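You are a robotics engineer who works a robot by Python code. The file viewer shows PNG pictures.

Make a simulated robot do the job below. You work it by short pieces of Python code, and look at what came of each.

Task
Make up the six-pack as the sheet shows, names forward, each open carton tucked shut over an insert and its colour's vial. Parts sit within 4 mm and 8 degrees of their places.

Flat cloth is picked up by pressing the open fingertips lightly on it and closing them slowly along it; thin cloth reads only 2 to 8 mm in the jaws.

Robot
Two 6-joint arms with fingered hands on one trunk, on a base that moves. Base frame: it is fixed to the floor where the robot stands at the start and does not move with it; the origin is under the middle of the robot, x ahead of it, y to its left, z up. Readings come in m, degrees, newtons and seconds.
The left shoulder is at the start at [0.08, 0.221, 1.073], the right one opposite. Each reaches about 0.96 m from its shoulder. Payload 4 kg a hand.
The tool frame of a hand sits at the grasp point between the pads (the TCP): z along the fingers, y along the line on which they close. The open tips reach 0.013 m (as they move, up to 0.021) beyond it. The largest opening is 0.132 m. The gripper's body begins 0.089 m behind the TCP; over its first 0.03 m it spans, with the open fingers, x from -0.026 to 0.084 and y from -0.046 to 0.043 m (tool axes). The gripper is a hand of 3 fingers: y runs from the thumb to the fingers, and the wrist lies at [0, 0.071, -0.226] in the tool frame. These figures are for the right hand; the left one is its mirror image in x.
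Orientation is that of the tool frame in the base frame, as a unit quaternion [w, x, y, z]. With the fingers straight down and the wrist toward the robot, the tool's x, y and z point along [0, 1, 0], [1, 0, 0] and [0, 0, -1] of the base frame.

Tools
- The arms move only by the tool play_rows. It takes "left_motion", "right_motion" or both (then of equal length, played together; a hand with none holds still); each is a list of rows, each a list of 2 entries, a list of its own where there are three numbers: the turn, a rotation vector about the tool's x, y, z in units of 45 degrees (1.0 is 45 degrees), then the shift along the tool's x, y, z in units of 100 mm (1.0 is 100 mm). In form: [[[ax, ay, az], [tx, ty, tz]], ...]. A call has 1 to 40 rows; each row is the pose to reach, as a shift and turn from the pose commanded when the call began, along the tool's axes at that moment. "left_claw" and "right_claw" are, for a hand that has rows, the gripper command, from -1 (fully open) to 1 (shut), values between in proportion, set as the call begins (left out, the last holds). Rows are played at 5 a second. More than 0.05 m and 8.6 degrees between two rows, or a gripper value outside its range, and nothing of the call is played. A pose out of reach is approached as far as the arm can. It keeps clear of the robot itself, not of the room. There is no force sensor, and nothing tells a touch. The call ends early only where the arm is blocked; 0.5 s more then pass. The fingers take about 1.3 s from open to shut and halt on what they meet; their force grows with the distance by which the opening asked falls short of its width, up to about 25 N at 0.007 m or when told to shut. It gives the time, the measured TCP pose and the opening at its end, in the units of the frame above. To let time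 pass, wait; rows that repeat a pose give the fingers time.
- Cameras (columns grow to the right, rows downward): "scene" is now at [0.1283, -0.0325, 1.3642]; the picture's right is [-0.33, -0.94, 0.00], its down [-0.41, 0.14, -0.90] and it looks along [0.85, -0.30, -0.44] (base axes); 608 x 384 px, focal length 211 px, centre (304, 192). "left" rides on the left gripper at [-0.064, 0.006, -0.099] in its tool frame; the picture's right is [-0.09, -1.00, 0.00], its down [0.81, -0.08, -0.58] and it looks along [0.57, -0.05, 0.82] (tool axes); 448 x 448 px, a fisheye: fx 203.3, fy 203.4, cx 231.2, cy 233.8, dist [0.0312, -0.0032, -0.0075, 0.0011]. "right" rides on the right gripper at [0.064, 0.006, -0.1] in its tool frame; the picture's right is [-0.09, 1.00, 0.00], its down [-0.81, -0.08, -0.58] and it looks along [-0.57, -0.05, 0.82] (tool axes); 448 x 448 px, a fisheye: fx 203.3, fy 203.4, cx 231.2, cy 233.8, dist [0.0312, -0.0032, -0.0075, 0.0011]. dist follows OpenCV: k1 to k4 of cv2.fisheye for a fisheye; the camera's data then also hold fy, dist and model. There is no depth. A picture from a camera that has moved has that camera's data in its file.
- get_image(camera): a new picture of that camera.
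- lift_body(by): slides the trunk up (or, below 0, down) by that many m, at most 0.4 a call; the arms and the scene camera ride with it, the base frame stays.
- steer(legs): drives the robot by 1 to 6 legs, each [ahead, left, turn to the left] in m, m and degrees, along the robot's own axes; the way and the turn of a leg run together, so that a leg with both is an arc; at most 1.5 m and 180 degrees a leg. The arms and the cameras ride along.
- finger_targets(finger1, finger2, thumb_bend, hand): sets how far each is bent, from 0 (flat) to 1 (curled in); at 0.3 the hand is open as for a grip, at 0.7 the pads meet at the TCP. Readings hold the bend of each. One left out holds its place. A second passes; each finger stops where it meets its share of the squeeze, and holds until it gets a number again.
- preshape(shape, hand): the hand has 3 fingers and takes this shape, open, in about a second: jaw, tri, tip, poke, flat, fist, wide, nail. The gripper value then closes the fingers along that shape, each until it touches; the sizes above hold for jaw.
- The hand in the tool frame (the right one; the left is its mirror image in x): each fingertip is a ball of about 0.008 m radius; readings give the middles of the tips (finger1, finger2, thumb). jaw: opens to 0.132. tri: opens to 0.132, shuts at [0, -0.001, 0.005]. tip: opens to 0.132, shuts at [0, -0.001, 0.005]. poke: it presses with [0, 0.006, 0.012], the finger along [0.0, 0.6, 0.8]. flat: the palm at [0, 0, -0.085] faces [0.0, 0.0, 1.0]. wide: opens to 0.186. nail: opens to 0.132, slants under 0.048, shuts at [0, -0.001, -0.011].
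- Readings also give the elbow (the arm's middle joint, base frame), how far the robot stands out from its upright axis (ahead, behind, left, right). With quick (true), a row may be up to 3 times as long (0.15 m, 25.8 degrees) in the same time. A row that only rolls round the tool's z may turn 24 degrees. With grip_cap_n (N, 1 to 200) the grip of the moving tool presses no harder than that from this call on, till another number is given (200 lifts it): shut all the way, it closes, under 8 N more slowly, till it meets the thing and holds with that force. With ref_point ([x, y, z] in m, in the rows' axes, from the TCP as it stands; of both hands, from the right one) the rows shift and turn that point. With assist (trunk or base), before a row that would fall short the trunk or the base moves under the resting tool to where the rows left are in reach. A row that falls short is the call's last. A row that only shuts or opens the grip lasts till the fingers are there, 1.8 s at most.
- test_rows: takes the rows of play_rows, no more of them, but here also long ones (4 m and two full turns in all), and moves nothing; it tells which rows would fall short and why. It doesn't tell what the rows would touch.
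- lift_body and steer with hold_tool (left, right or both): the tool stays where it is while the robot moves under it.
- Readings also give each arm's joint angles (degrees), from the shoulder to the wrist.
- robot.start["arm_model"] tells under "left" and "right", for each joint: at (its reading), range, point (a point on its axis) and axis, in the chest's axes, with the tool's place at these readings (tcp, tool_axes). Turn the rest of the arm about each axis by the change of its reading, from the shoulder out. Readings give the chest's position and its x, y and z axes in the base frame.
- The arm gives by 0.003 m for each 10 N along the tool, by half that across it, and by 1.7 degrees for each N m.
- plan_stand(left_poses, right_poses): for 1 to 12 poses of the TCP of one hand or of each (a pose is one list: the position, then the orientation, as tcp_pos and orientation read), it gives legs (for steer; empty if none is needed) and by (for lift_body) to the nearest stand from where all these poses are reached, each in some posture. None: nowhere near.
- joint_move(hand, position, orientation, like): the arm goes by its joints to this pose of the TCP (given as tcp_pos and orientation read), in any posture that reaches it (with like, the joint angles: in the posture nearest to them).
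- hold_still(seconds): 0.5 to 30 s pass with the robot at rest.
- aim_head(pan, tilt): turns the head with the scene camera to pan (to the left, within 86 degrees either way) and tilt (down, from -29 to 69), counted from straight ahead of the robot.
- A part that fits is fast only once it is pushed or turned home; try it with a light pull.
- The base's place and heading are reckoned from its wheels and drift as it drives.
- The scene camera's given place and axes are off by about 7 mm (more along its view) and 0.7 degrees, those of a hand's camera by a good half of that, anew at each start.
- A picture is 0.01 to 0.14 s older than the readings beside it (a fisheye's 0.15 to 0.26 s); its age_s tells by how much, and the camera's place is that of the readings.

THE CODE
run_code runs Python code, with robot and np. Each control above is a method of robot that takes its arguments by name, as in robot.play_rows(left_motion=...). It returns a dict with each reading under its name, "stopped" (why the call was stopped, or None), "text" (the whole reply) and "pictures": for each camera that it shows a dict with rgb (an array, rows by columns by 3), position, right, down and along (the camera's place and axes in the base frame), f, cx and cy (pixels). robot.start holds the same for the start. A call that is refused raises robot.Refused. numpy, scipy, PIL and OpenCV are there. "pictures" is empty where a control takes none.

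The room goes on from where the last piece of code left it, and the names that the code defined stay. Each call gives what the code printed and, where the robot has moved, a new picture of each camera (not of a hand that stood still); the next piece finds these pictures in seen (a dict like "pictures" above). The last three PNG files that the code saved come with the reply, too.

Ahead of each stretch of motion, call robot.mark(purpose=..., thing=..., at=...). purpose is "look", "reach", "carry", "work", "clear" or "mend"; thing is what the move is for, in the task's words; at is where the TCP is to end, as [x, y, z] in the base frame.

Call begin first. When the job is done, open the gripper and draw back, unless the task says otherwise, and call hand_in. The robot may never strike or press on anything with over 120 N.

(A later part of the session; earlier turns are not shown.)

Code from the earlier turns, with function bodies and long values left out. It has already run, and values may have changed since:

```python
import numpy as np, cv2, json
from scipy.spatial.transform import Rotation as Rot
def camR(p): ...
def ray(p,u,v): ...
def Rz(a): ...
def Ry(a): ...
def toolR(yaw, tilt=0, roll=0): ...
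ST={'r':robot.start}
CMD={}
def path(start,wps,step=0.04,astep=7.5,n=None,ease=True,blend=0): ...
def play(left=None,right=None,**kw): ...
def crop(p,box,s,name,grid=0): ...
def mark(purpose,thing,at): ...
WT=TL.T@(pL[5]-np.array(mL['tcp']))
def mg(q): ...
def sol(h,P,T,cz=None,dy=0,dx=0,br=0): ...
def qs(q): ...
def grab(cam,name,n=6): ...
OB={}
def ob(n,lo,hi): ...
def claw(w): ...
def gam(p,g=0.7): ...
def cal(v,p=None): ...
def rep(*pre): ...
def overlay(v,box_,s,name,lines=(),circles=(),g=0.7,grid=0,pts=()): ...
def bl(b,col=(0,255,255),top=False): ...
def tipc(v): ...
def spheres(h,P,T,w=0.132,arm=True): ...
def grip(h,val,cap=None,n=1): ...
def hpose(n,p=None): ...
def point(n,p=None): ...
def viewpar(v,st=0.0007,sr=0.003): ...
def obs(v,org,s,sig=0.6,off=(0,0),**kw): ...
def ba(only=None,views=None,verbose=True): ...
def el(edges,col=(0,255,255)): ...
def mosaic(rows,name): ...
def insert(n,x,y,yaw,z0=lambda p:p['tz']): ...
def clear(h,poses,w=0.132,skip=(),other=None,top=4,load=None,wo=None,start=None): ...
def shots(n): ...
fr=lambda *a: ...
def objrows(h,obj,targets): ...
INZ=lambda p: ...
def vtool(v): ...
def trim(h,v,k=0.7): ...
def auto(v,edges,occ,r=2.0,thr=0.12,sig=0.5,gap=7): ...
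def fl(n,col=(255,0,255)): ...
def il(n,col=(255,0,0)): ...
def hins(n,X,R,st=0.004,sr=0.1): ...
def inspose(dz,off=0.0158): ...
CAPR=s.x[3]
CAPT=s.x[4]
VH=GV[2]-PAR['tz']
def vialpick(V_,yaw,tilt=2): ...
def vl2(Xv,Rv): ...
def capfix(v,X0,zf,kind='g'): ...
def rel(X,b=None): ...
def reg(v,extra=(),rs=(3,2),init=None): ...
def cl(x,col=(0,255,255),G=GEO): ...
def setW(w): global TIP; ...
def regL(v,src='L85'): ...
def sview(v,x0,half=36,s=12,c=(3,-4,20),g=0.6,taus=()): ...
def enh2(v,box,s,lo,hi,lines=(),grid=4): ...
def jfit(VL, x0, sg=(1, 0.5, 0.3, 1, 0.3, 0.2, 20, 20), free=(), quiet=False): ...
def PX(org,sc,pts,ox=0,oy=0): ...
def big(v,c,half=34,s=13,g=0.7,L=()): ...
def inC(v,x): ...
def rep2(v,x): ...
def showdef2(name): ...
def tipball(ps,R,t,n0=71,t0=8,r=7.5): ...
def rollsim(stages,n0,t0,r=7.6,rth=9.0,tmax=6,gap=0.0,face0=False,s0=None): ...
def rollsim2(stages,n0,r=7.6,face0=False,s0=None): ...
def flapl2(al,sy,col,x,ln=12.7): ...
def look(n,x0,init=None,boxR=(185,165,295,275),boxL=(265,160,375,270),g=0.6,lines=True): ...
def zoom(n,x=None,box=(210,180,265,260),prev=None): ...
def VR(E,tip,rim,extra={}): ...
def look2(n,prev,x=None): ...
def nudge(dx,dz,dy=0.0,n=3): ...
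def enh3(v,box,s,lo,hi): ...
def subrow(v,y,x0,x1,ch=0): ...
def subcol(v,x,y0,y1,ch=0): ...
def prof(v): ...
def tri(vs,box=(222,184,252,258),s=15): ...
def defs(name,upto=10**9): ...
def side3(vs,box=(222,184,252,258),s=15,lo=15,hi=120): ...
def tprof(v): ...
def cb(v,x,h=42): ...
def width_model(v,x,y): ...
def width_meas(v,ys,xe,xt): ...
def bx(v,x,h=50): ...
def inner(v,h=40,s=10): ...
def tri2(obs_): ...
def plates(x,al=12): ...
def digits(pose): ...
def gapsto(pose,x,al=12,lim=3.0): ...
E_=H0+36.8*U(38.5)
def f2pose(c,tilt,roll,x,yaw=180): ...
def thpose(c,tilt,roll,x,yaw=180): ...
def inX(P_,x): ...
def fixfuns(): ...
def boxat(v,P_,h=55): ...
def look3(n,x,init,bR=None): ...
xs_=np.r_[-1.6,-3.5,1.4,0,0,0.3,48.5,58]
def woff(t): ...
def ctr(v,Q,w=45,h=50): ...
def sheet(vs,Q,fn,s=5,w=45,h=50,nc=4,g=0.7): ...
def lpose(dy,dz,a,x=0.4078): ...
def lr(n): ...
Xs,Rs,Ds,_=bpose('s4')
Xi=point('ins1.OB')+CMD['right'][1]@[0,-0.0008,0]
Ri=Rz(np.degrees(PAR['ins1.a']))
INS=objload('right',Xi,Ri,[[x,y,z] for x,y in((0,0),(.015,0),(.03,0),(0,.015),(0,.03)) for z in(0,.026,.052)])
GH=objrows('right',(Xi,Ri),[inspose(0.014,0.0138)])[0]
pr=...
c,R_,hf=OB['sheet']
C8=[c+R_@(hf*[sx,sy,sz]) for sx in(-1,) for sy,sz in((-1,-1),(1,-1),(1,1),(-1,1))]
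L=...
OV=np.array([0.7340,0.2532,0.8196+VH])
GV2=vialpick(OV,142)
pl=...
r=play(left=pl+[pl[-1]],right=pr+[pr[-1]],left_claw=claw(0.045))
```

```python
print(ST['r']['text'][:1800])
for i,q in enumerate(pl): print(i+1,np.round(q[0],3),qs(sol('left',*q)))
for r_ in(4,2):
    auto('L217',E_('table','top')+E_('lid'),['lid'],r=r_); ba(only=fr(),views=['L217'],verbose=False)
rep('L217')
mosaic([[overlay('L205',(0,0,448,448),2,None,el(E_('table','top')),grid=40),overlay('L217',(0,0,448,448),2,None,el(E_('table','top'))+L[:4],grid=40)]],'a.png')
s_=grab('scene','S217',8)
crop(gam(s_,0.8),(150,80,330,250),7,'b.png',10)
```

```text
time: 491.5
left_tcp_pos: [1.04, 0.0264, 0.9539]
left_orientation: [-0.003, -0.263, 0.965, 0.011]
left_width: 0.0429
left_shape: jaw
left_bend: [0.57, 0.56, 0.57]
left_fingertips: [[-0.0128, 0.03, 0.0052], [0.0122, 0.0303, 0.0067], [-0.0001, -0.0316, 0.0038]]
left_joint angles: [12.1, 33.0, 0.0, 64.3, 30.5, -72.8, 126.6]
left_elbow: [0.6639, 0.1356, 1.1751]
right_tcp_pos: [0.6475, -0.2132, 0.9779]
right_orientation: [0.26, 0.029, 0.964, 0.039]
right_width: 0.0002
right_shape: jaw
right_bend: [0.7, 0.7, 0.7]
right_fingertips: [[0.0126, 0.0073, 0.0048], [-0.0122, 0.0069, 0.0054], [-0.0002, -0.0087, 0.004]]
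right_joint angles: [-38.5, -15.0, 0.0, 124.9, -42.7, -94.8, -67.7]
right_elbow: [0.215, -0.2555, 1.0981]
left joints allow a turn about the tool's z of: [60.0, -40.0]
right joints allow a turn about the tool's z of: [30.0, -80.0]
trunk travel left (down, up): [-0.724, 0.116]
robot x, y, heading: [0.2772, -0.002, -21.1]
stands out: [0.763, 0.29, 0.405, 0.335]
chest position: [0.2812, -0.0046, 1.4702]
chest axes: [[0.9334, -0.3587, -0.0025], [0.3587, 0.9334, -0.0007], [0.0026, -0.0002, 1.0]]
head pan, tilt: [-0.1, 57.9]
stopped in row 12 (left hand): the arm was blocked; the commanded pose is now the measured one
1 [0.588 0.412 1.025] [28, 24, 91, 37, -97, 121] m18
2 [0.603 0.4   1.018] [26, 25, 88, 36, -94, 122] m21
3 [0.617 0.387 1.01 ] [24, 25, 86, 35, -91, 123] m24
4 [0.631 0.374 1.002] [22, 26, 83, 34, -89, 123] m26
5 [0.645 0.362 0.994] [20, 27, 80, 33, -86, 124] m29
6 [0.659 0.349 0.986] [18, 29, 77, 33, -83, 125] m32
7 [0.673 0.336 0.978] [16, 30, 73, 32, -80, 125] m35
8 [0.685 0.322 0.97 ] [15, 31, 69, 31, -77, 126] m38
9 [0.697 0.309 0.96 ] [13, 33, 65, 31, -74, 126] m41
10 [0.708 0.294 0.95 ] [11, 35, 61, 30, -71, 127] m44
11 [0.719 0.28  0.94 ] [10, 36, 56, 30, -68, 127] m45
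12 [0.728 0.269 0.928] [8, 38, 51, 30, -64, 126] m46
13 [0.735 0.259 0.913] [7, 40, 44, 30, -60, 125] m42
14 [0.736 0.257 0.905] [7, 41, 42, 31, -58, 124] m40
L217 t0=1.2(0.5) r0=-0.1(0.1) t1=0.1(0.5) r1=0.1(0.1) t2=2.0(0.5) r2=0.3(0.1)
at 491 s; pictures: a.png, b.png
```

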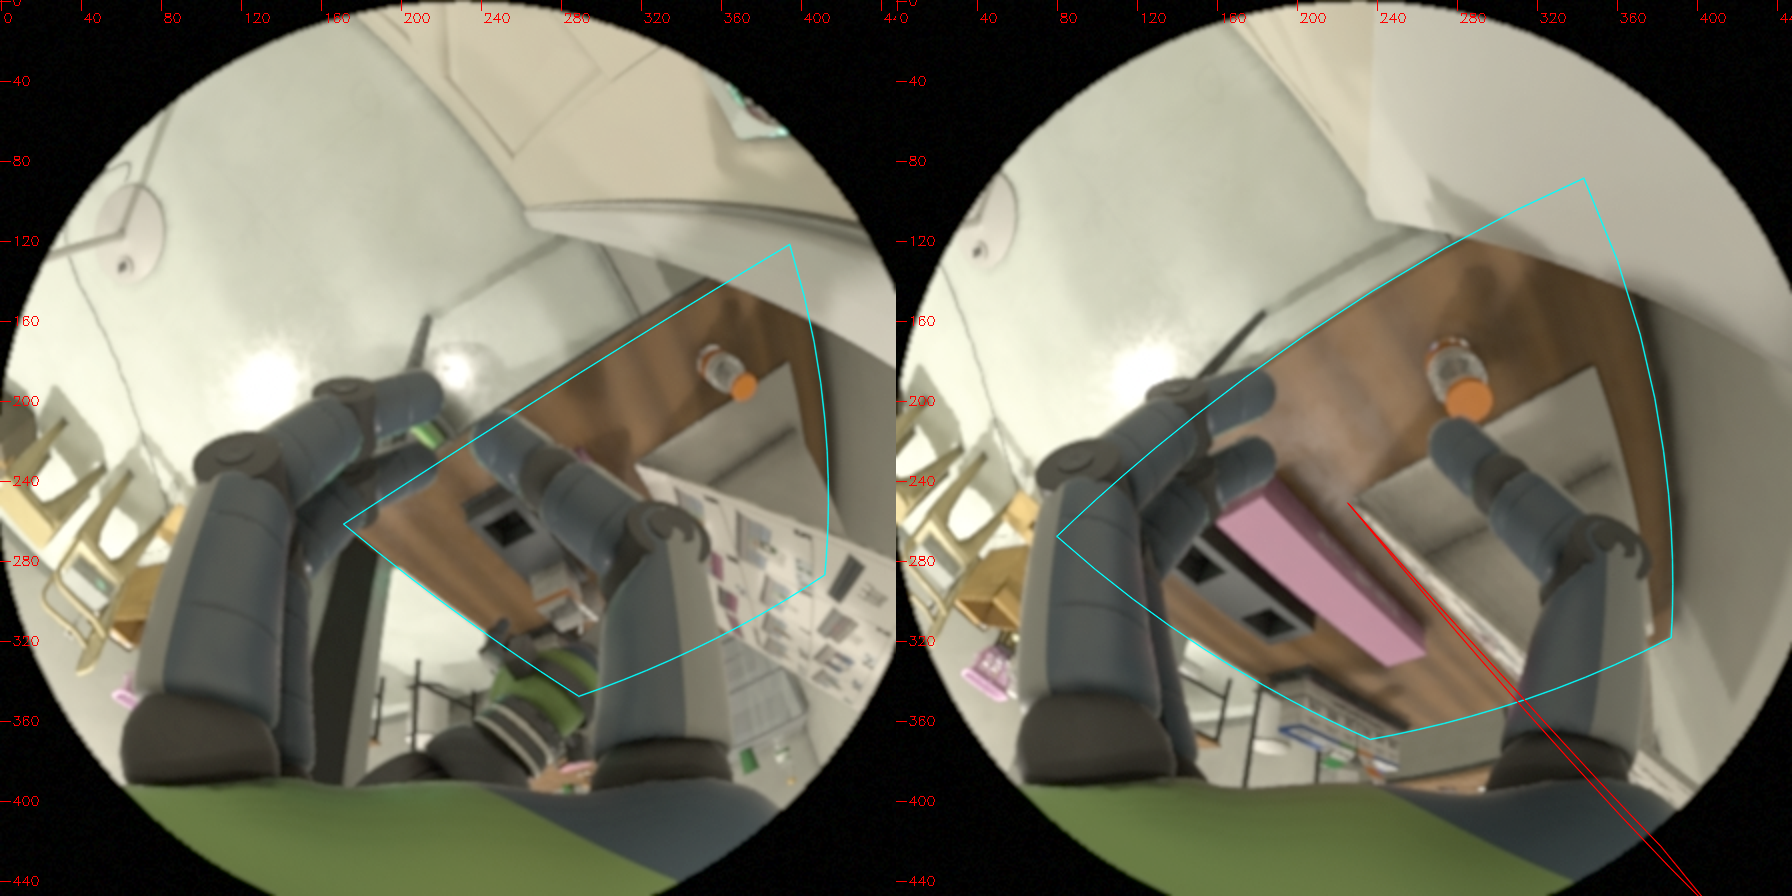

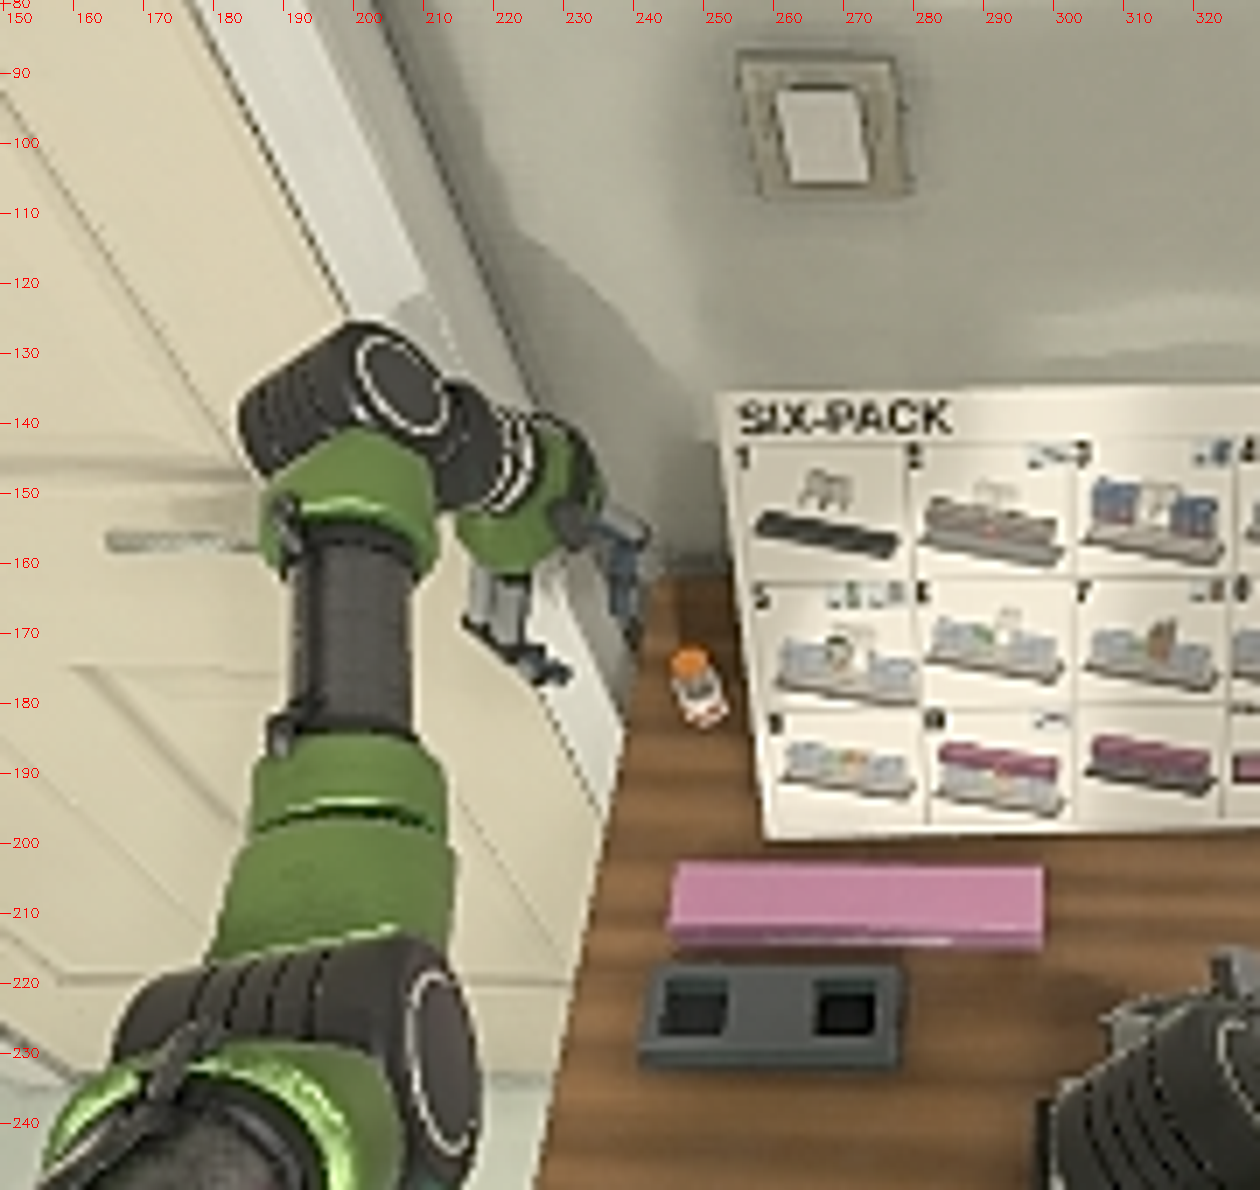

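```python
def hit(v,u,z):
    p=cal(v); d=ray(p,*u); return p['position']+d*(z-p['position'][2])/d[2]
print('floor',hit('L205',(262,112),0),hit('L217',(239.5,109),0),hit('L205',(262,104),0))
def vline(obs_):
    A=[];b=[]
    for v,U_ in obs_.items():
        p=cal(v)
        for u in U_:
            d=ray(p,*u)[:2]; n=np.array([-d[1],d[0]])/np.linalg.norm(d); A.append(n); b.append(n@p['position'][:2]); print(v,u,np.round(p['position'][:2],3),'bearing %.1f'%np.degrees(np.arctan2(d[1],d[0])))
    return np.linalg.lstsq(np.array(A),np.array(b),rcond=None)[0]
viewpar('S217')
print(vline({'L205':[(353,138),(405,160)],'L217':[(290,120),(370,146)],'S217':[(150+300/7,80),(150+425/7,80+295/7)]}))
print(vline({'L205':[(330,100),(400,106)],'S217':[(150+190/7,80),(150+345/7,80+310/7)]}))
print(vline({'L217':[(372,160),(385,240)],'S217':[(150+365/7,80),(150+530/7,80+400/7)]}))
P,T=CMD['left']; print(P, 'cam',P+T@[-0.064,0.006,-0.099])
for i in(7,8,9,10,11,13): P,T=pl[i]; print(i+1,'cam',np.round(P+T@[-0.064,0.006,-0.099],3),'body corner',np.round(P+T@[-0.084,-0.046,-0.1],3),np.round(P+T@[-0.084,0.0,-0.1],3),'wrist',np.round(P+T@WT,3))
```

```text
floor [0.7422 0.3503 0.    ] [0.7551 0.3308 0.    ] [0.7669 0.386  0.    ]
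L205 (353, 138) [0.617 0.467] bearing -44.7
L205 (405, 160) [0.617 0.467] bearing -44.5
L217 (290, 120) [0.738 0.346] bearing -42.6
L217 (370, 146) [0.738 0.346] bearing -42.0
S217 (192.85714285714286, 80) [ 0.121 -0.008] bearing 28.1
S217 (210.71428571428572, 122.14285714285714) [ 0.121 -0.008] bearing 28.3
[0.7546 0.3313]
L205 (330, 100) [0.617 0.467] bearing -26.9
L205 (400, 106) [0.617 0.467] bearing -26.8
S217 (177.14285714285714, 80) [ 0.121 -0.008] bearing 31.3
S217 (199.28571428571428, 124.28571428571428) [ 0.121 -0.008] bearing 31.4
[0.7712 0.3886]
L217 (372, 160) [0.738 0.346] bearing -47.1
L217 (385, 240) [0.738 0.346] bearing -66.9
S217 (202.14285714285714, 80) [ 0.121 -0.008] bearing 26.0
S217 (225.71428571428572, 137.14285714285714) [ 0.121 -0.008] bearing 25.9
[0.7637 0.3065]
[0.7019 0.3005 0.9539] cam [0.7388 0.3529 1.053 ]
8 cam [0.722 0.375 1.069] body corner [0.775 0.358 1.069] [0.74  0.387 1.07 ] wrist [0.634 0.364 1.197]
9 cam [0.734 0.361 1.059] body corner [0.787 0.344 1.059] [0.751 0.373 1.06 ] wrist [0.646 0.349 1.187]
10 cam [0.746 0.347 1.049] body corner [0.799 0.33  1.049] [0.763 0.359 1.05 ] wrist [0.658 0.335 1.178]
11 cam [0.757 0.333 1.039] body corner [0.81  0.316 1.039] [0.774 0.345 1.04 ] wrist [0.669 0.32  1.168]
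12 cam [0.766 0.321 1.027] body corner [0.819 0.304 1.026] [0.783 0.333 1.028] wrist [0.679 0.307 1.156]
14 cam [0.773 0.309 1.004] body corner [0.827 0.292 1.003] [0.79  0.321 1.005] wrist [0.686 0.295 1.133]
at 491 s; pictures: none, as the robot has not moved
```

```python
ob('dframe',[0.750,0.326,0.0],[0.90,0.43,2.0]); ob('stand',[0.70,-0.224,0.82],[0.82,0.198,1.0])
def vialpick2(V_,yaw,roll,tilt=2): T=toolR(yaw,tilt,roll); return np.array(V_)-[0,0,0.0045]-T@[0,0.0022,0.0045],T
print(capfix('L217',OV,OV[2],'o'))
for yaw in(100,108,116):
  for roll in(-4,-7,-10):
    G=vialpick2(OV,yaw,roll); print(yaw,roll,np.round(G[1][:,2],2),qs(sol('left',*G)),end=' ')
    if sol('left',*G) is not None: clear('left',[G,(G[0]+[0,0,0.04],G[1])],w=0.045,skip=('table','ovial'),start=G,other=[GH],top=3)
    else: print()
```

```text
(array([0.7354, 0.2511, 0.8791]), np.float64(0.011821698287973081))
100 -4 [ 0.06  0.05 -1.  ] none 
100 -7 [ 0.11  0.06 -0.99] [8, 51, 17, 42, -67, 73] m15 left rows 2 step 0.040 0.0 margin 15 dq 22 | stand -10mm r0 th; sheet 2mm r0 palm; dframe 7mm r0 palm
100 -10 [ 0.17  0.06 -0.98] [8, 44, 31, 41, -70, 75] m29 left rows 2 step 0.040 0.0 margin 29 dq 14 | stand -11mm r0 th; sheet 1mm r0 palm; dframe 19mm r0 palm
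108 -4 [ 0.06  0.05 -1.  ] none 
108 -7 [ 0.11  0.07 -0.99] [8, 45, 29, 40, -66, 83] m27 left rows 2 step 0.040 0.0 margin 27 dq 15 | stand -9mm r0 th; sheet -0mm r0 palm; dframe 16mm r0 palm
108 -10 [ 0.15  0.09 -0.98] [7, 41, 37, 39, -66, 84] m35 left rows 2 step 0.040 0.0 margin 35 dq 12 | stand -10mm r0 th; sheet -2mm r0 palm; dframe 26mm r0 f
116 -4 [ 0.05  0.06 -1.  ] [7, 48, 25, 40, -62, 91] m23 left rows 2 step 0.040 0.0 margin 23 dq 17 | stand -6mm r0 th; sheet 1mm r1 palm; dframe 12mm r0 palm
116 -7 [ 0.09  0.08 -0.99] [7, 42, 35, 38, -63, 92] m33 left rows 2 step 0.040 0.0 margin 33 dq 13 | stand -7mm r0 th; sheet -2mm r0 palm; dframe 24mm r0 palm
116 -10 [ 0.14  0.11 -0.98] [7, 39, 41, 37, -62, 93] m39 left rows 2 step 0.040 0.0 margin 39 dq 11 | stand -8mm r0 th; sheet -5mm r0 palm; dframe 32mm r0 f
at 491 s; pictures: none, as the robot has not moved
```

```python
OV=np.array([0.7348,0.2520,0.8196+VH])
def clr(h,poses,w,names):
    out={}
    for P,T in poses:
        L,N=spheres(h,P,T,w)
        for n in names:
            c,R,hf=OB[n]; d=np.linalg.norm(np.maximum(np.abs((L[:,:3]-c)@R)-hf,0),axis=1)-L[:,3]; j=d.argmin()
            if d[j]<out.get(n,(9,))[0]: out[n]=(d[j],N[j])
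    return out
res=[]
for yaw in range(100,190,5):
  for tilt in(-9,-6,-3,0,3):
    for roll in(-7,-4,0,4):
        G=vialpick2(OV,yaw,roll,tilt); q=sol('left',*G)
        if q is None or mg(q)<8: continue
        o=clr('left',[G,(G[0]+[0,0,0.02],G[1])],0.045,['stand','sheet','dframe'])
        res.append((min(v[0] for v in o.values()),yaw,tilt,roll,mg(q),{k:(round(v[0]*1000),v[1]) for k,v in o.items()}))
res.sort(key=lambda x:-x[0])
for x_ in res[:14]: print(x_[1:])
print([x_[1:] for x_ in res if x_[1]<150][:3])
```

```text
(175, -9, 4, np.float64(11.760988936825584), {'stand': (19, 'palm'), 'sheet': (21, 'palm'), 'dframe': (9, 'cam')})
(170, -9, 0, np.float64(17.13299104122501), {'stand': (12, 'palm'), 'sheet': (14, 'palm'), 'dframe': (5, 'cam')})
(135, -3, -4, np.float64(39.84040274199802), {'stand': (5, 'th'), 'sheet': (7, 'palm'), 'dframe': (5, 'cam')})
(135, -6, -7, np.float64(45.98724944565957), {'stand': (5, 'palm'), 'sheet': (7, 'palm'), 'dframe': (4, 'cam')})
(175, -6, 4, np.float64(10.209950699099181), {'stand': (19, 'palm'), 'sheet': (21, 'palm'), 'dframe': (4, 'cam')})
(165, -9, -4, np.float64(22.718524876402682), {'stand': (4, 'palm'), 'sheet': (6, 'palm'), 'dframe': (4, 'cam')})
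(135, 0, 0, np.float64(28.60376644548569), {'stand': (6, 'th'), 'sheet': (9, 'palm'), 'dframe': (3, 'cam')})
(130, -6, -4, np.float64(38.932469741853886), {'stand': (4, 'th'), 'sheet': (13, 'palm'), 'dframe': (3, 'cam')})
(125, -9, -7, np.float64(41.608697757844524), {'stand': (3, 'th'), 'sheet': (16, 'palm'), 'dframe': (5, 'cam')})
(130, -6, -7, np.float64(43.646550096620594), {'stand': (3, 'th'), 'sheet': (9, 'palm'), 'dframe': (7, 'cam')})
(140, 3, 0, np.float64(26.995744735235604), {'stand': (3, 'palm'), 'sheet': (5, 'palm'), 'dframe': (3, 'cam')})
(130, -3, 0, np.float64(27.74936441948146), {'stand': (4, 'th'), 'sheet': (14, 'palm'), 'dframe': (3, 'cam')})
(130, 0, 0, np.float64(23.81022718484251), {'stand': (3, 'th'), 'sheet': (9, 'palm'), 'dframe': (7, 'cam')})
(170, -9, -4, np.float64(13.264950862592713), {'stand': (3, 'palm'), 'sheet': (4, 'palm'), 'dframe': (9, 'cam')})
[(135, -3, -4, np.float64(39.84040274199802), {'stand': (5, 'th'), 'sheet': (7, 'palm'), 'dframe': (5, 'cam')}), (135, -6, -7, np.float64(45.98724944565957), {'stand': (5, 'palm'), 'sheet': (7, 'palm'), 'dframe': (4, 'cam')}), (135, 0, 0, np.float64(28.60376644548569), {'stand': (6, 'th'), 'sheet': (9, 'palm'), 'dframe': (3, 'cam')})]
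at 491 s; pictures: none, as the robot has not moved
```

```python
def vialpick2(V_,yaw,roll,tilt=2,dep=0.0052): T=toolR(yaw,tilt,roll); return np.array(V_)-[0,0,dep]-T@[0,0.0022,0.0045],T
GV2=vialpick2(OV,177,2,-8.5); print(qs(sol('left',*GV2)))
P,T=CMD['left']
pl=path(CMD['left'],[(P+[-0.022,-0.008,0],toolR(146,-1)),([0.685,0.268,0.945],toolR(168,-6,1)),(GV2[0]+[-0.008,0.002,0.03],GV2[1])],step=0.025,astep=7,blend=0.6)
for i,q in enumerate(pl): print(i,np.round(q[0],3),qs(sol('left',*q)),{k:(round(v[0]*1000),v[1]) for k,v in clr('left',[q],0.045,['stand','sheet','dframe']).items()})
print({k:(round(v[0]*1000),v[1]) for k,v in clr('left',[GV2],0.045,['stand','sheet','dframe']).items()})
reg('R217',['s4']); P,T=vtool('R217'); print('right',np.round(P,4),np.round(CMD['right'][0],4))
c0,c1=cal('R215'),cal('R217'); D_=camR(c1)@camR(c0).T; hins('i4b',c1['position']+D_@(Xi-c0['position']),D_@Ri)
overlay('R217',(60,90,300,290),6,'a.png',il('i4b')+bl('s4',top=True)+fl('of')+cl(np.r_[xs_[:6],36,104]),grid=20)
```

```text
[5, 29, 55, 12, -37, 166] m6
0 [0.689 0.296 0.954] [12, 30, 69, 30, -72, 130] m42 {'stand': (57, 'th'), 'sheet': (61, 'th'), 'dframe': (6, 'cam')}
1 [0.681 0.288 0.952] [11, 26, 74, 28, -69, 136] m36 {'stand': (55, 'th'), 'sheet': (57, 'th'), 'dframe': (23, 'cam')}
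2 [0.682 0.281 0.95 ] [10, 25, 76, 25, -65, 142] m30 {'stand': (53, 'th'), 'sheet': (56, 'th'), 'dframe': (31, 'cam')}
3 [0.684 0.274 0.947] [9, 23, 78, 22, -61, 150] m22 {'stand': (51, 'th'), 'sheet': (55, 'th'), 'dframe': (40, 'cam')}
4 [0.689 0.268 0.942] [8, 22, 77, 18, -57, 157] m15 {'stand': (50, 'th'), 'sheet': (53, 'palm'), 'dframe': (44, 'cam')}
5 [0.704 0.262 0.929] [7, 24, 73, 15, -52, 161] m11 {'stand': (45, 'palm'), 'sheet': (38, 'palm'), 'dframe': (35, 'cam')}
6 [0.721 0.256 0.914] [5, 26, 67, 12, -46, 166] m6 {'stand': (31, 'palm'), 'sheet': (25, 'palm'), 'dframe': (24, 'cam')}
7 [0.728 0.254 0.909] [5, 27, 64, 11, -43, 168] m4 {'stand': (26, 'palm'), 'sheet': (20, 'palm'), 'dframe': (20, 'cam')}
{'stand': (14, 'palm'), 'sheet': (16, 'palm'), 'dframe': (12, 'cam')}
R217 t0=1.2(0.3) r0=0.3(0.1) t1=1.1(0.3) r1=-0.5(0.1) t2=0.8(0.3) r2=0.1(0.1)
right [ 0.4235 -0.064   0.9784] [ 0.4217 -0.0641  0.9779]
at 491 s; pictures: a.png
```

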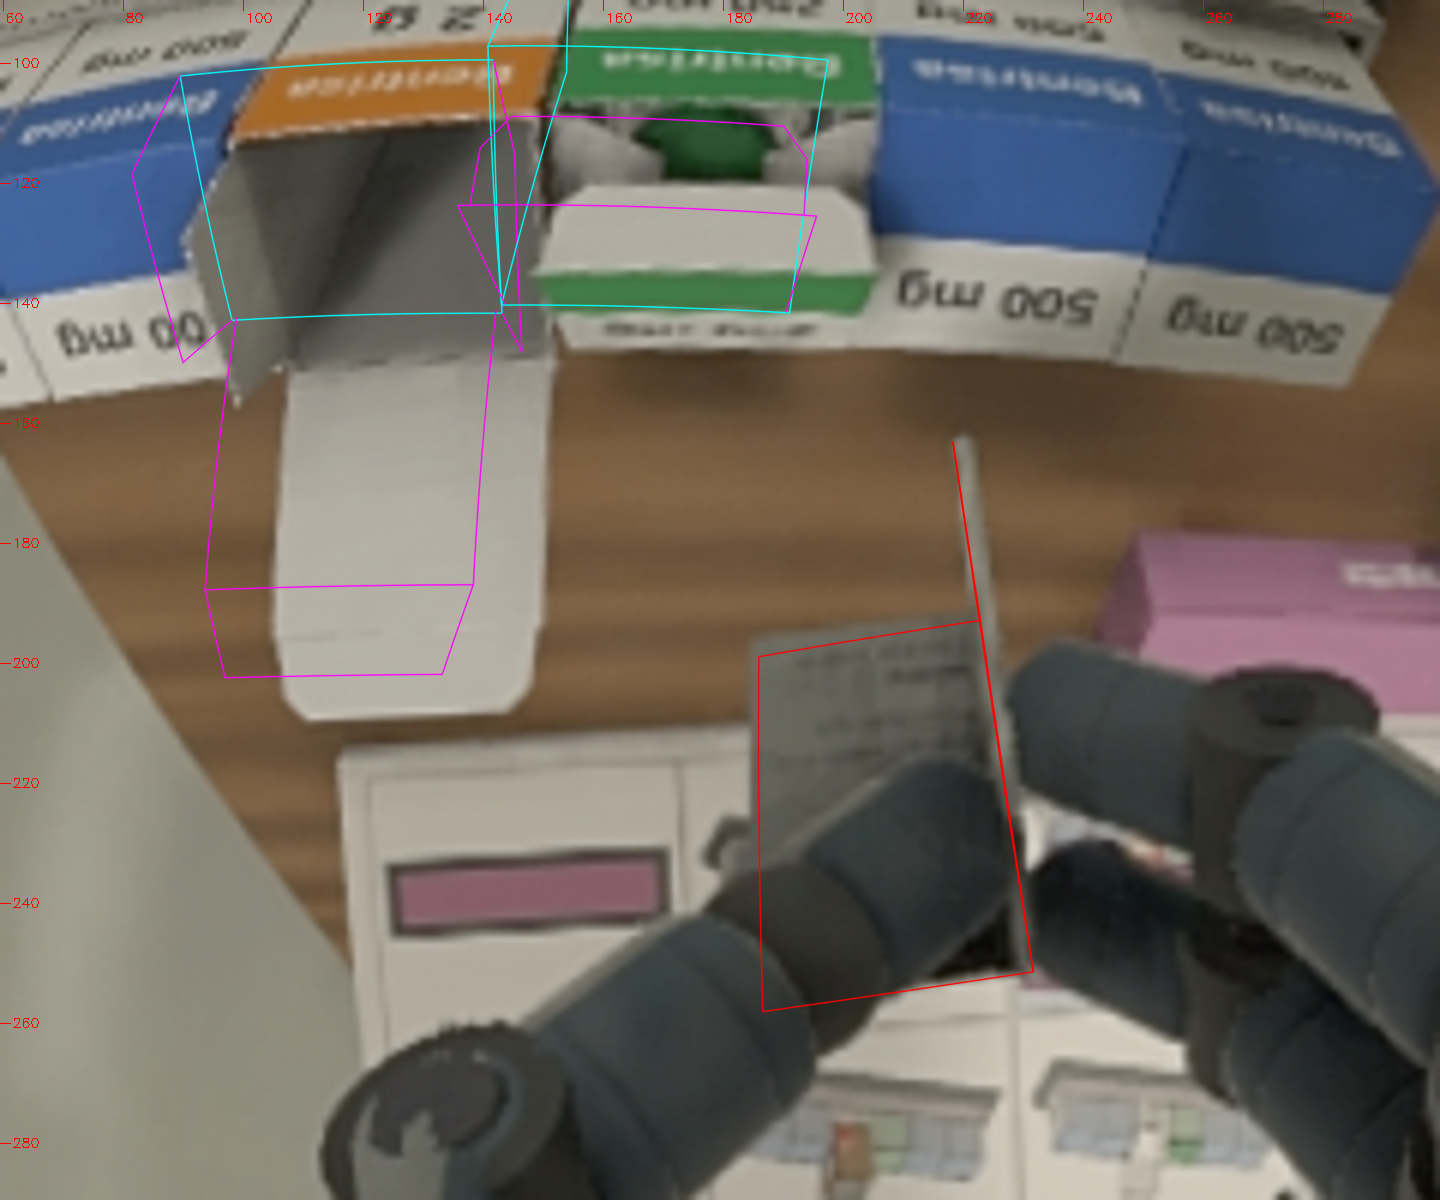

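```python
GV2=vialpick2(OV,175,3,-9)
P,T=CMD['left']
pl=path(CMD['left'],[(P+[-0.022,-0.008,0],toolR(146,-1)),([0.685,0.268,0.945],toolR(167,-6,1)),(GV2[0]+[-0.008,0.002,0.03],GV2[1])],step=0.025,astep=7,blend=0.6)
mins=clr('left',pl[1:]+[GV2],0.045,['stand','sheet','dframe']); print({k:(round(v[0]*1000),v[1]) for k,v in mins.items()},min(mg(sol('left',*q)) for q in pl))
Tm=Ry(-7)@GH[1]
pr=path(CMD['right'],[(GH[0]+[-0.003,0.012,0.021],Tm),(GH[0]+[0,-0.001,0.012],GH[1]),GH],n=len(pl),blend=0.6)
clear('right',pr,w=0.002,load=INS,skip=('table',),top=4)
if min(v[0] for v in mins.values())>0.008:
    mark('carry','insert',GH[0]-[0,0,0.033])
    r=play(left=pl+[pl[-1]],right=pr+[pr[-1]]); shots(218)
    reg('R218',['s4'])
    c0,c1=cal('R215'),cal('R218'); D_=camR(c1)@camR(c0).T; hins('i4b',c1['position']+D_@(Xi-c0['position']),D_@Ri)
    overlay('R218',(140,90,300,280),6.5,'a.png',il('i4b')+bl('s4')+fl('of'),grid=20,g=0.6)
```

```text
{'stand': (17, 'palm'), 'sheet': (19, 'palm'), 'dframe': (10, 'cam')} 8.397791724546636
right rows 8 step 0.011 4.1 margin 7 dq 4 | glid 0mm r5 LOAD; s4fR 7mm r7 LOAD; s4tuk 9mm r2 LOAD; s4lid 9mm r2 LOAD
t 494.5 stopped None chest [0.2802, -0.0051, 1.4717]
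  left [0.7268 0.2526 0.9087] err mm [-1.5 -1.5  0. ] deg 0.4 w 0.0431 q [5.9, 26.5, 0.0, 64.8, 15.6, -44.2, 163.4]
  right [ 0.4056 -0.1272  0.9555] err mm [ 0.4 -0.8 -1.6] deg 0.3 w 0.0002 q [-32.1, -14.9, 0.0, 123.1, -42.4, -107.2, -61.0]
R218 t0=0.9(0.3) r0=-0.0(0.1) t1=1.2(0.3) r1=0.1(0.1) t2=-0.7(0.2) r2=-0.2(0.1)
at 495 s; pictures: scene, right, left, a.png
```

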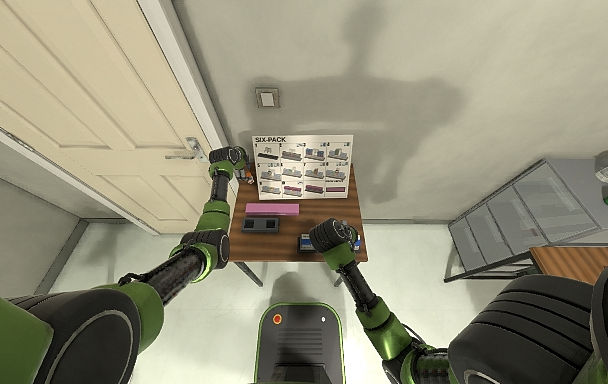

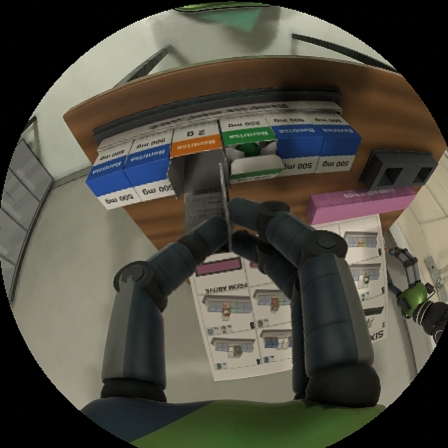

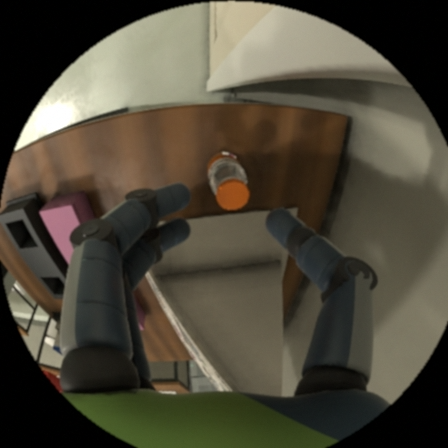

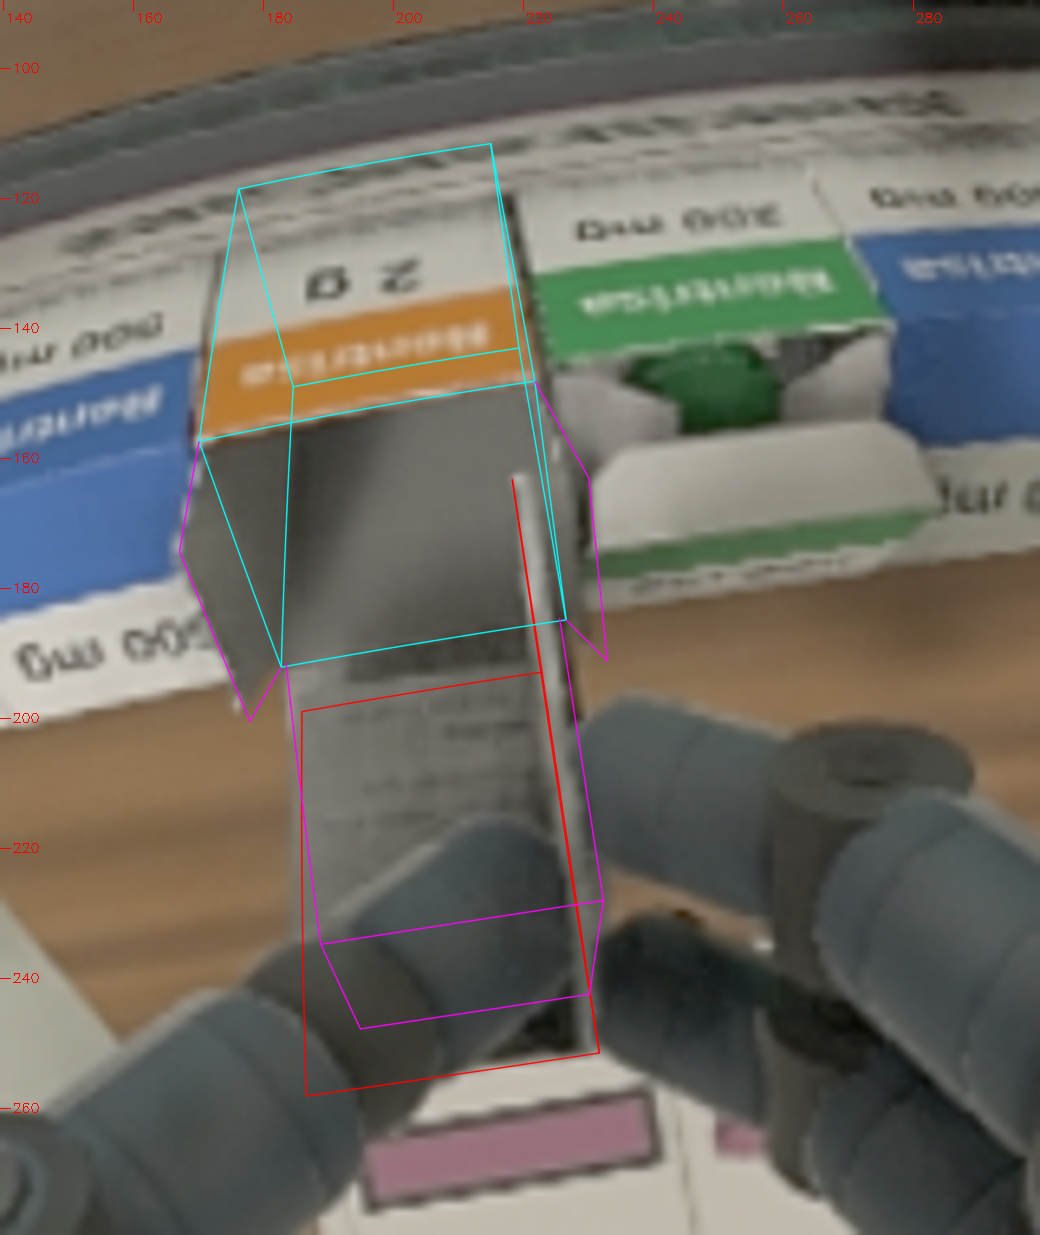

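```python
X,R=hpose('i4b'); hins('i4b',X,R,0.0012,0.03)
obs('R218',(140,90),6.5,0.7,i4b_AB=(527,476),i4b_BB=(294,703),i4b_OT=(599,1051),i4b_OB=(556,668))
ba(only=fr('i4b'),views=['R218'],verbose=False); X,R=hpose('i4b'); print(rel(X,'s4'),np.degrees(Rot.from_matrix(R@Rz(180).T@Rs.T).as_rotvec()))
print([rel(point('i4b.'+c),'s4').tolist() for c in('AB','BB','OT')])
for r_ in(4,2):
    auto('L218',E_('table','top')+E_('lid'),['lid'],r=r_); ba(only=fr(),views=['L218'],verbose=False)
rep('L218'); Xc,rr=capfix('L218',OV,OV[2],'o'); print(Xc,rr); P,T=vtool('L218'); print(P-CMD['left'][0])
mosaic([[overlay('R218',(150,120,270,270),6,None,il('i4b')+bl('s4',top=True),g=0.6),overlay('L218',(170,110,290,260),6,None,vl2(Xc,np.eye(3)),tipc('L218'),g=0.7)]],'a.png')
print(vline({'L205':[(353,138),(405,160)],'L218':[(260,80),(330,80)],'S217':[(150+300/7,80),(150+425/7,80+295/7)]}))
```

```text
[13.  15.5 14.1] [ 0.4547  0.0319 -1.8421]
[[-16.8, 16.4, 14.1], [12.1, -14.2, 13.8], [13.0, 15.1, 66.0]]
L218 t0=0.2(0.5) r0=-0.2(0.1) t1=-0.8(0.4) r1=-0.1(0.1) t2=0.6(0.3) r2=-0.0(0.1)
[0.7347 0.2534 0.8791] 0.011882086724930175
[-0.0013 -0.0007 -0.0005]
L205 (353, 138) [0.617 0.467] bearing -44.7
L205 (405, 160) [0.617 0.467] bearing -44.5
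L218 (260, 80) [0.715 0.32 ] bearing 13.9
L218 (330, 80) [0.715 0.32 ] bearing 10.9
S217 (192.85714285714286, 80) [ 0.121 -0.008] bearing 28.1
S217 (210.71428571428572, 122.14285714285714) [ 0.121 -0.008] bearing 28.3
[0.7552 0.3302]
at 495 s; pictures: a.png
```

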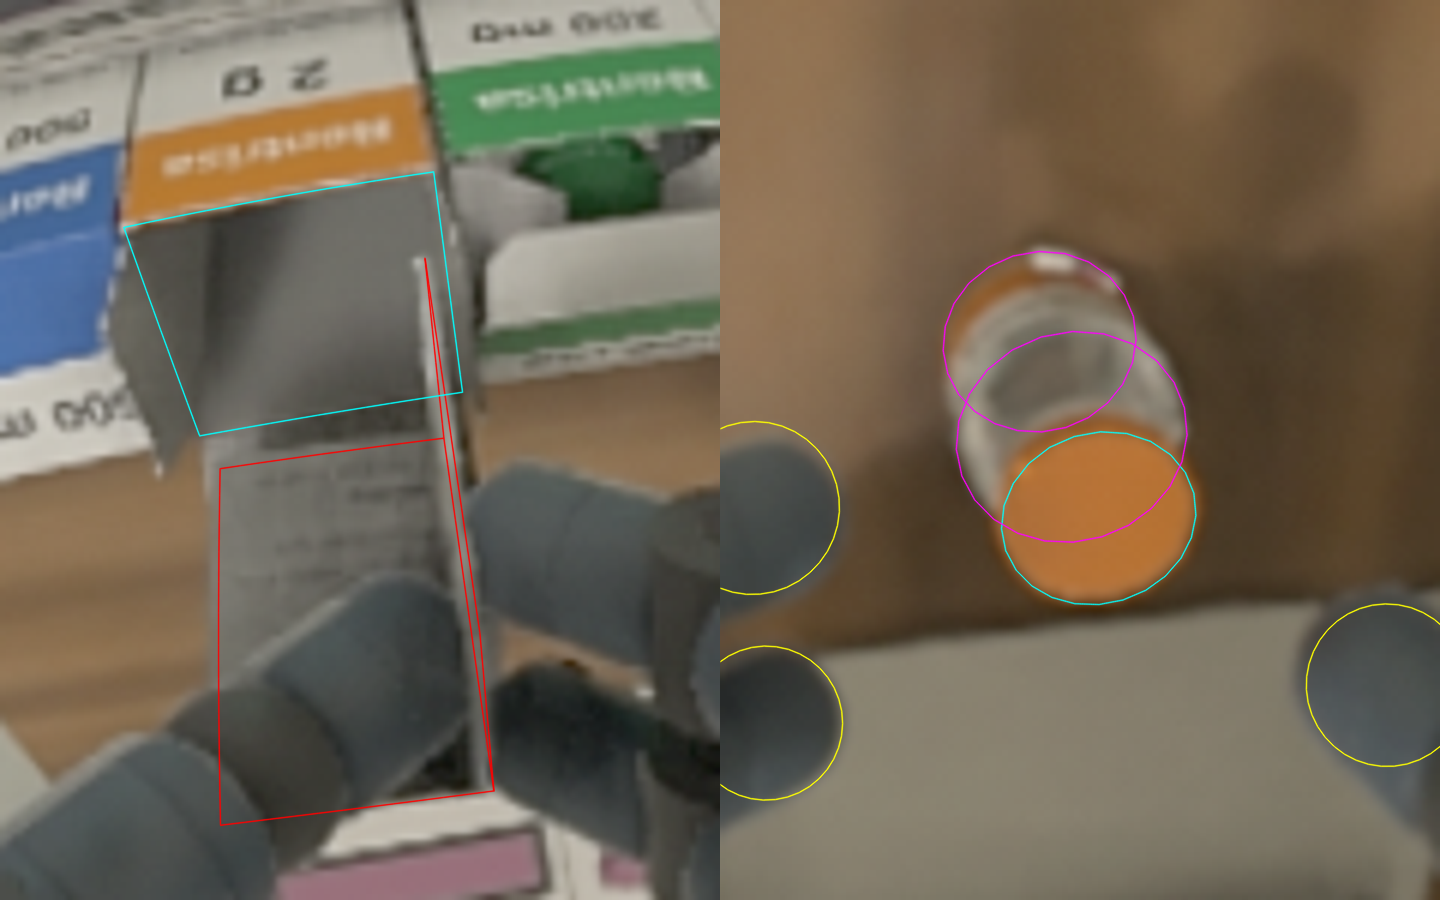

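```python
pr=objrows('right',(X,R),[inspose(0.008,0.0145),inspose(0.001,0.0145),inspose(-0.007,0.015),inspose(-0.014,0.0156),inspose(-0.0195,0.0158)])
clear('right',pr,w=0.002,skip=('table',),top=4)
OV=Xc.copy(); trim('left','L218',0.7); GV2=vialpick2(OV,175,3,-9)
pl=path(CMD['left'],[(GV2[0]+[-0.002,0,0.012],GV2[1]),GV2],n=5,blend=0.3)
mins=clr('left',pl,0.04,['stand','sheet','dframe']); print({k:(round(v[0]*1000),v[1]) for k,v in mins.items()},min(mg(sol('left',*q)) for q in pl))
assert min(v[0] for v in mins.values())>0.008
mark('carry','insert',pr[-1][0])
r=play(left=pl+[pl[-1]],right=pr+[pr[-1]],left_claw=claw(0.04)); shots(219)
reg('R219',['s4'],init='R218')
c0,c1=cal('R218'),cal('R219'); D_=camR(c1)@camR(c0).T; hins('i4c',c1['position']+D_@(X-c0['position']),D_@R); print(rel(hpose('i4c')[0],'s4'))
for r_ in(4,2):
    auto('L219',E_('table','top')+E_('lid'),['lid'],r=r_); ba(only=fr(),views=['L219'],verbose=False)
Xc,rr=capfix('L219',OV,OV[2],'o'); P,T=vtool('L219'); print(Xc,rr,'cap top in tool',np.round(T.T@(Xc-P)*1000,1),'want',np.round(GV2[1].T@(OV-GV2[0])*1000,1))
mosaic([[overlay('R219',(150,120,300,270),5.5,None,il('i4c')+bl('s4',top=True),g=0.6),overlay('L219',(160,130,310,280),5.5,None,vl2(Xc,np.eye(3)),tipc('L219'),g=0.7)]],'a.png')
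```

```text
right rows 5 step 0.008 1.9 margin 10 dq 1 | glid -8mm r4 f; s4fL 2mm r4 f; s3c 12mm r4 f; s4lid 12mm r4 f
trim left [-1.3 -0.7 -0.5] [-0.44  0.07 -0.27]
{'stand': (18, 'palm'), 'sheet': (20, 'palm'), 'dframe': (10, 'cam')} 9.098327362010082
t 495.9 stopped None chest [0.2803, -0.0051, 1.4717]
  left [0.7356 0.2538 0.8804] err mm [-0.6  0.2  1.7] deg 0.4 w 0.0407 q [5.9, 29.2, 0.0, 55.7, 17.7, -38.1, 160.6]
  right [ 0.4076 -0.1251  0.9243] err mm [-0.4  1.2  0.7] deg 0.3 w 0.0002 q [-32.2, -15.5, 0.0, 118.3, -42.0, -102.3, -58.8]
R219 t0=1.0(0.2) r0=-0.4(0.1) t1=1.3(0.2) r1=0.3(0.1) t2=-0.0(0.1) r2=-0.2(0.0)
[ 18.1  14.7 -15.8]
[0.7339 0.2531 0.8791] 0.011428317506084898 cap top in tool [1.  1.7 0.4] want [ 0.3  1.4 -0.6]
at 496 s; pictures: scene, right, left, a.png
```

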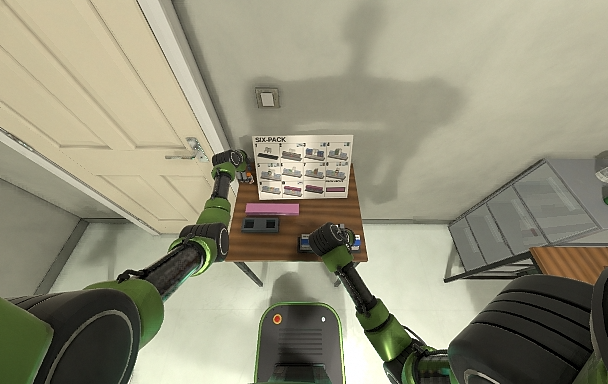

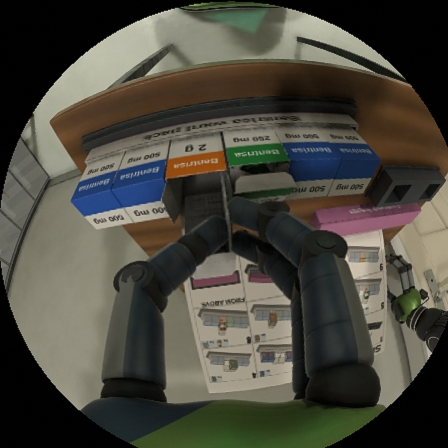

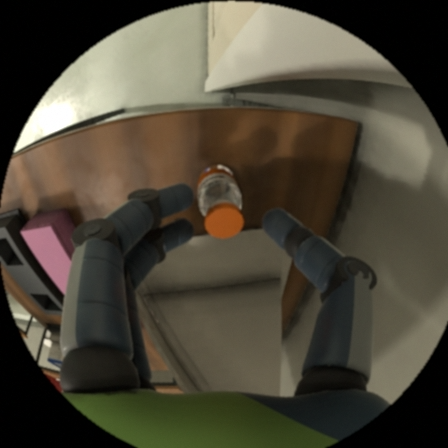

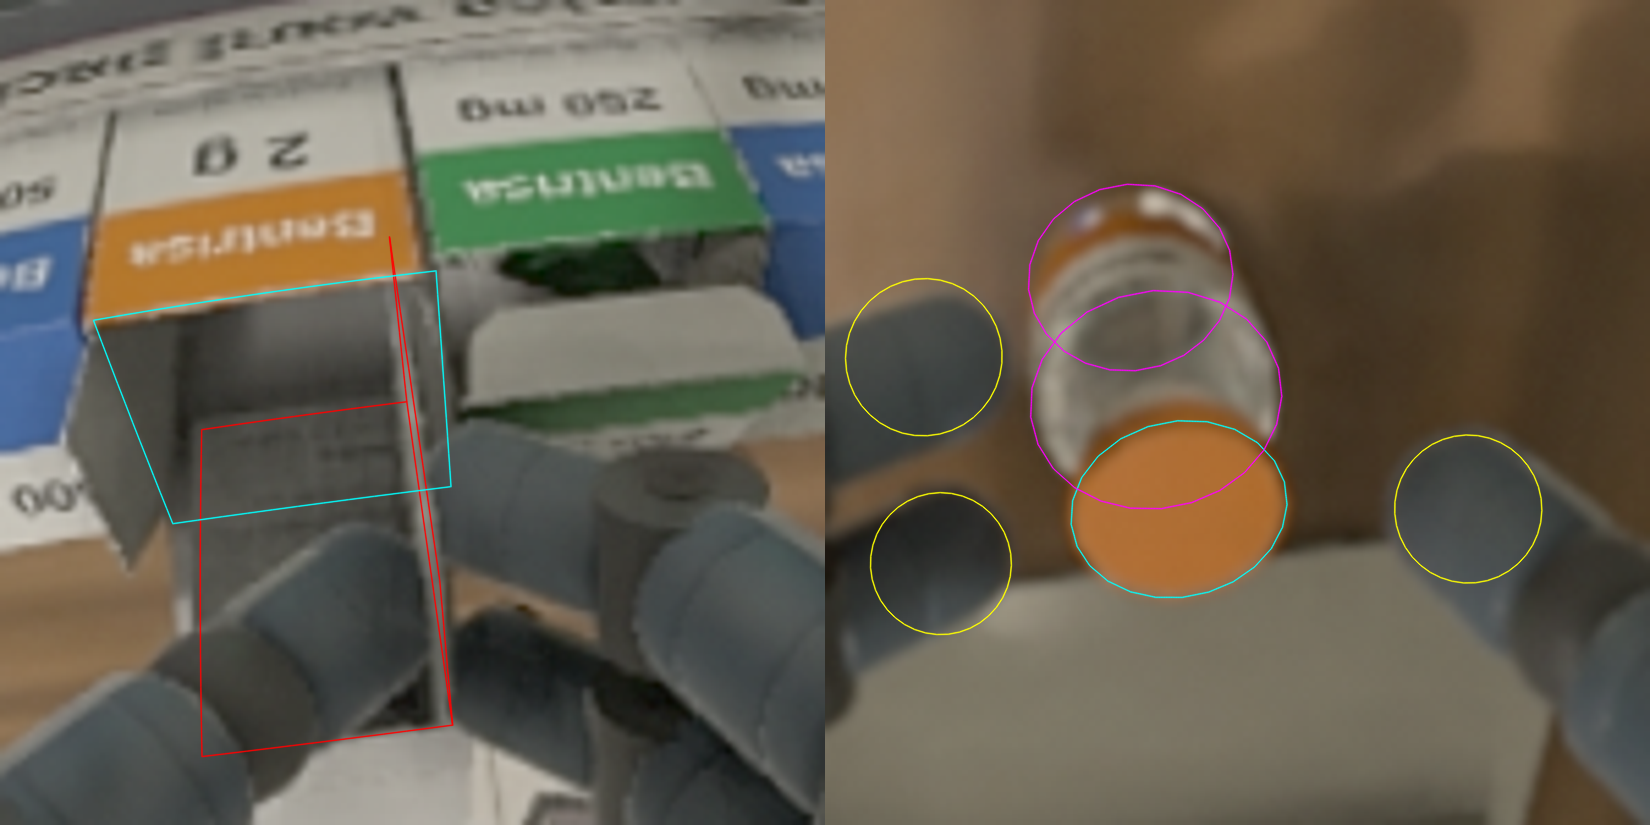

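```python
P,T=CMD['left']; gl=(P+[0,-0.0005,-0.001],T)
mark('clear','insert',CMD['right'][0])
r=play(left=[gl]*3,right=[CMD['right']]*3,right_claw=claw(0.016),left_claw=1,grip_cap_n=10)
print(r['left_fingertips'],r['left_width'])
r=grip('left',1,10); shots(220)
for r_ in(4,2):
    auto('L220',E_('table','top')+E_('lid'),['lid'],r=r_); ba(only=fr(),views=['L220'],verbose=False)
Xv,rr=capfix('L220',Xc,OV[2],'o'); P,T=vtool('L220'); VT=T.T@(Xv-P); VR=T.T.copy(); print(Xv,rr,np.round(VT*1000,1))
reg('R220',['s4'],init='R219')
insert('i5',Xs[0]+0.0158,Xs[1]+0.0158,180,lambda p:INZ(p)+0.001)
mosaic([[overlay('R220',(150,120,300,270),5.5,None,il('i5')+bl('s4',top=True),g=0.5),overlay('L220',(160,130,310,280),5.5,None,vl2(Xv,np.eye(3)),tipc('L220'),g=0.7)]],'a.png')
```

```text
t 497.1 stopped None chest [0.2802, -0.005, 1.4717]
  left [0.7376 0.255  0.8799] err mm [1.4 1.9 2.2] deg 0.4 w 0.0163 q [5.9, 29.4, 0.0, 55.1, 17.8, -37.7, 160.4]
  right [ 0.4074 -0.1251  0.9242] err mm [-0.6  1.2  0.6] deg 0.3 w 0.0153 q [-32.2, -15.5, 0.0, 118.3, -41.9, -102.3, -58.9]
[[-0.0117, 0.0148, 0.0048], [0.0117, 0.0149, 0.0054], [0.0001, -0.0179, 0.0038]] 0.0163
t 497.9 stopped None chest [0.2803, -0.0051, 1.4717]
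  left [0.7377 0.2549 0.8798] err mm [1.5 1.8 2.1] deg 0.4 w 0.0151 q [5.9, 29.4, 0.0, 55.1, 17.8, -37.7, 160.4]
  tips [[-0.012, 0.0129, 0.0055], [0.0121, 0.0138, 0.0049], [0.0008, -0.0161, 0.0028]] [0.67, 0.66, 0.65]
[0.7364 0.2527 0.8791] 0.01128239732054864 [ 1.4  0.5 -1.1]
R220 t0=2.0(0.2) r0=0.1(0.1) t1=3.4(0.2) r1=0.0(0.1) t2=0.8(0.1) r2=-0.3(0.1)
at 498 s; pictures: scene, right, left, a.png
```

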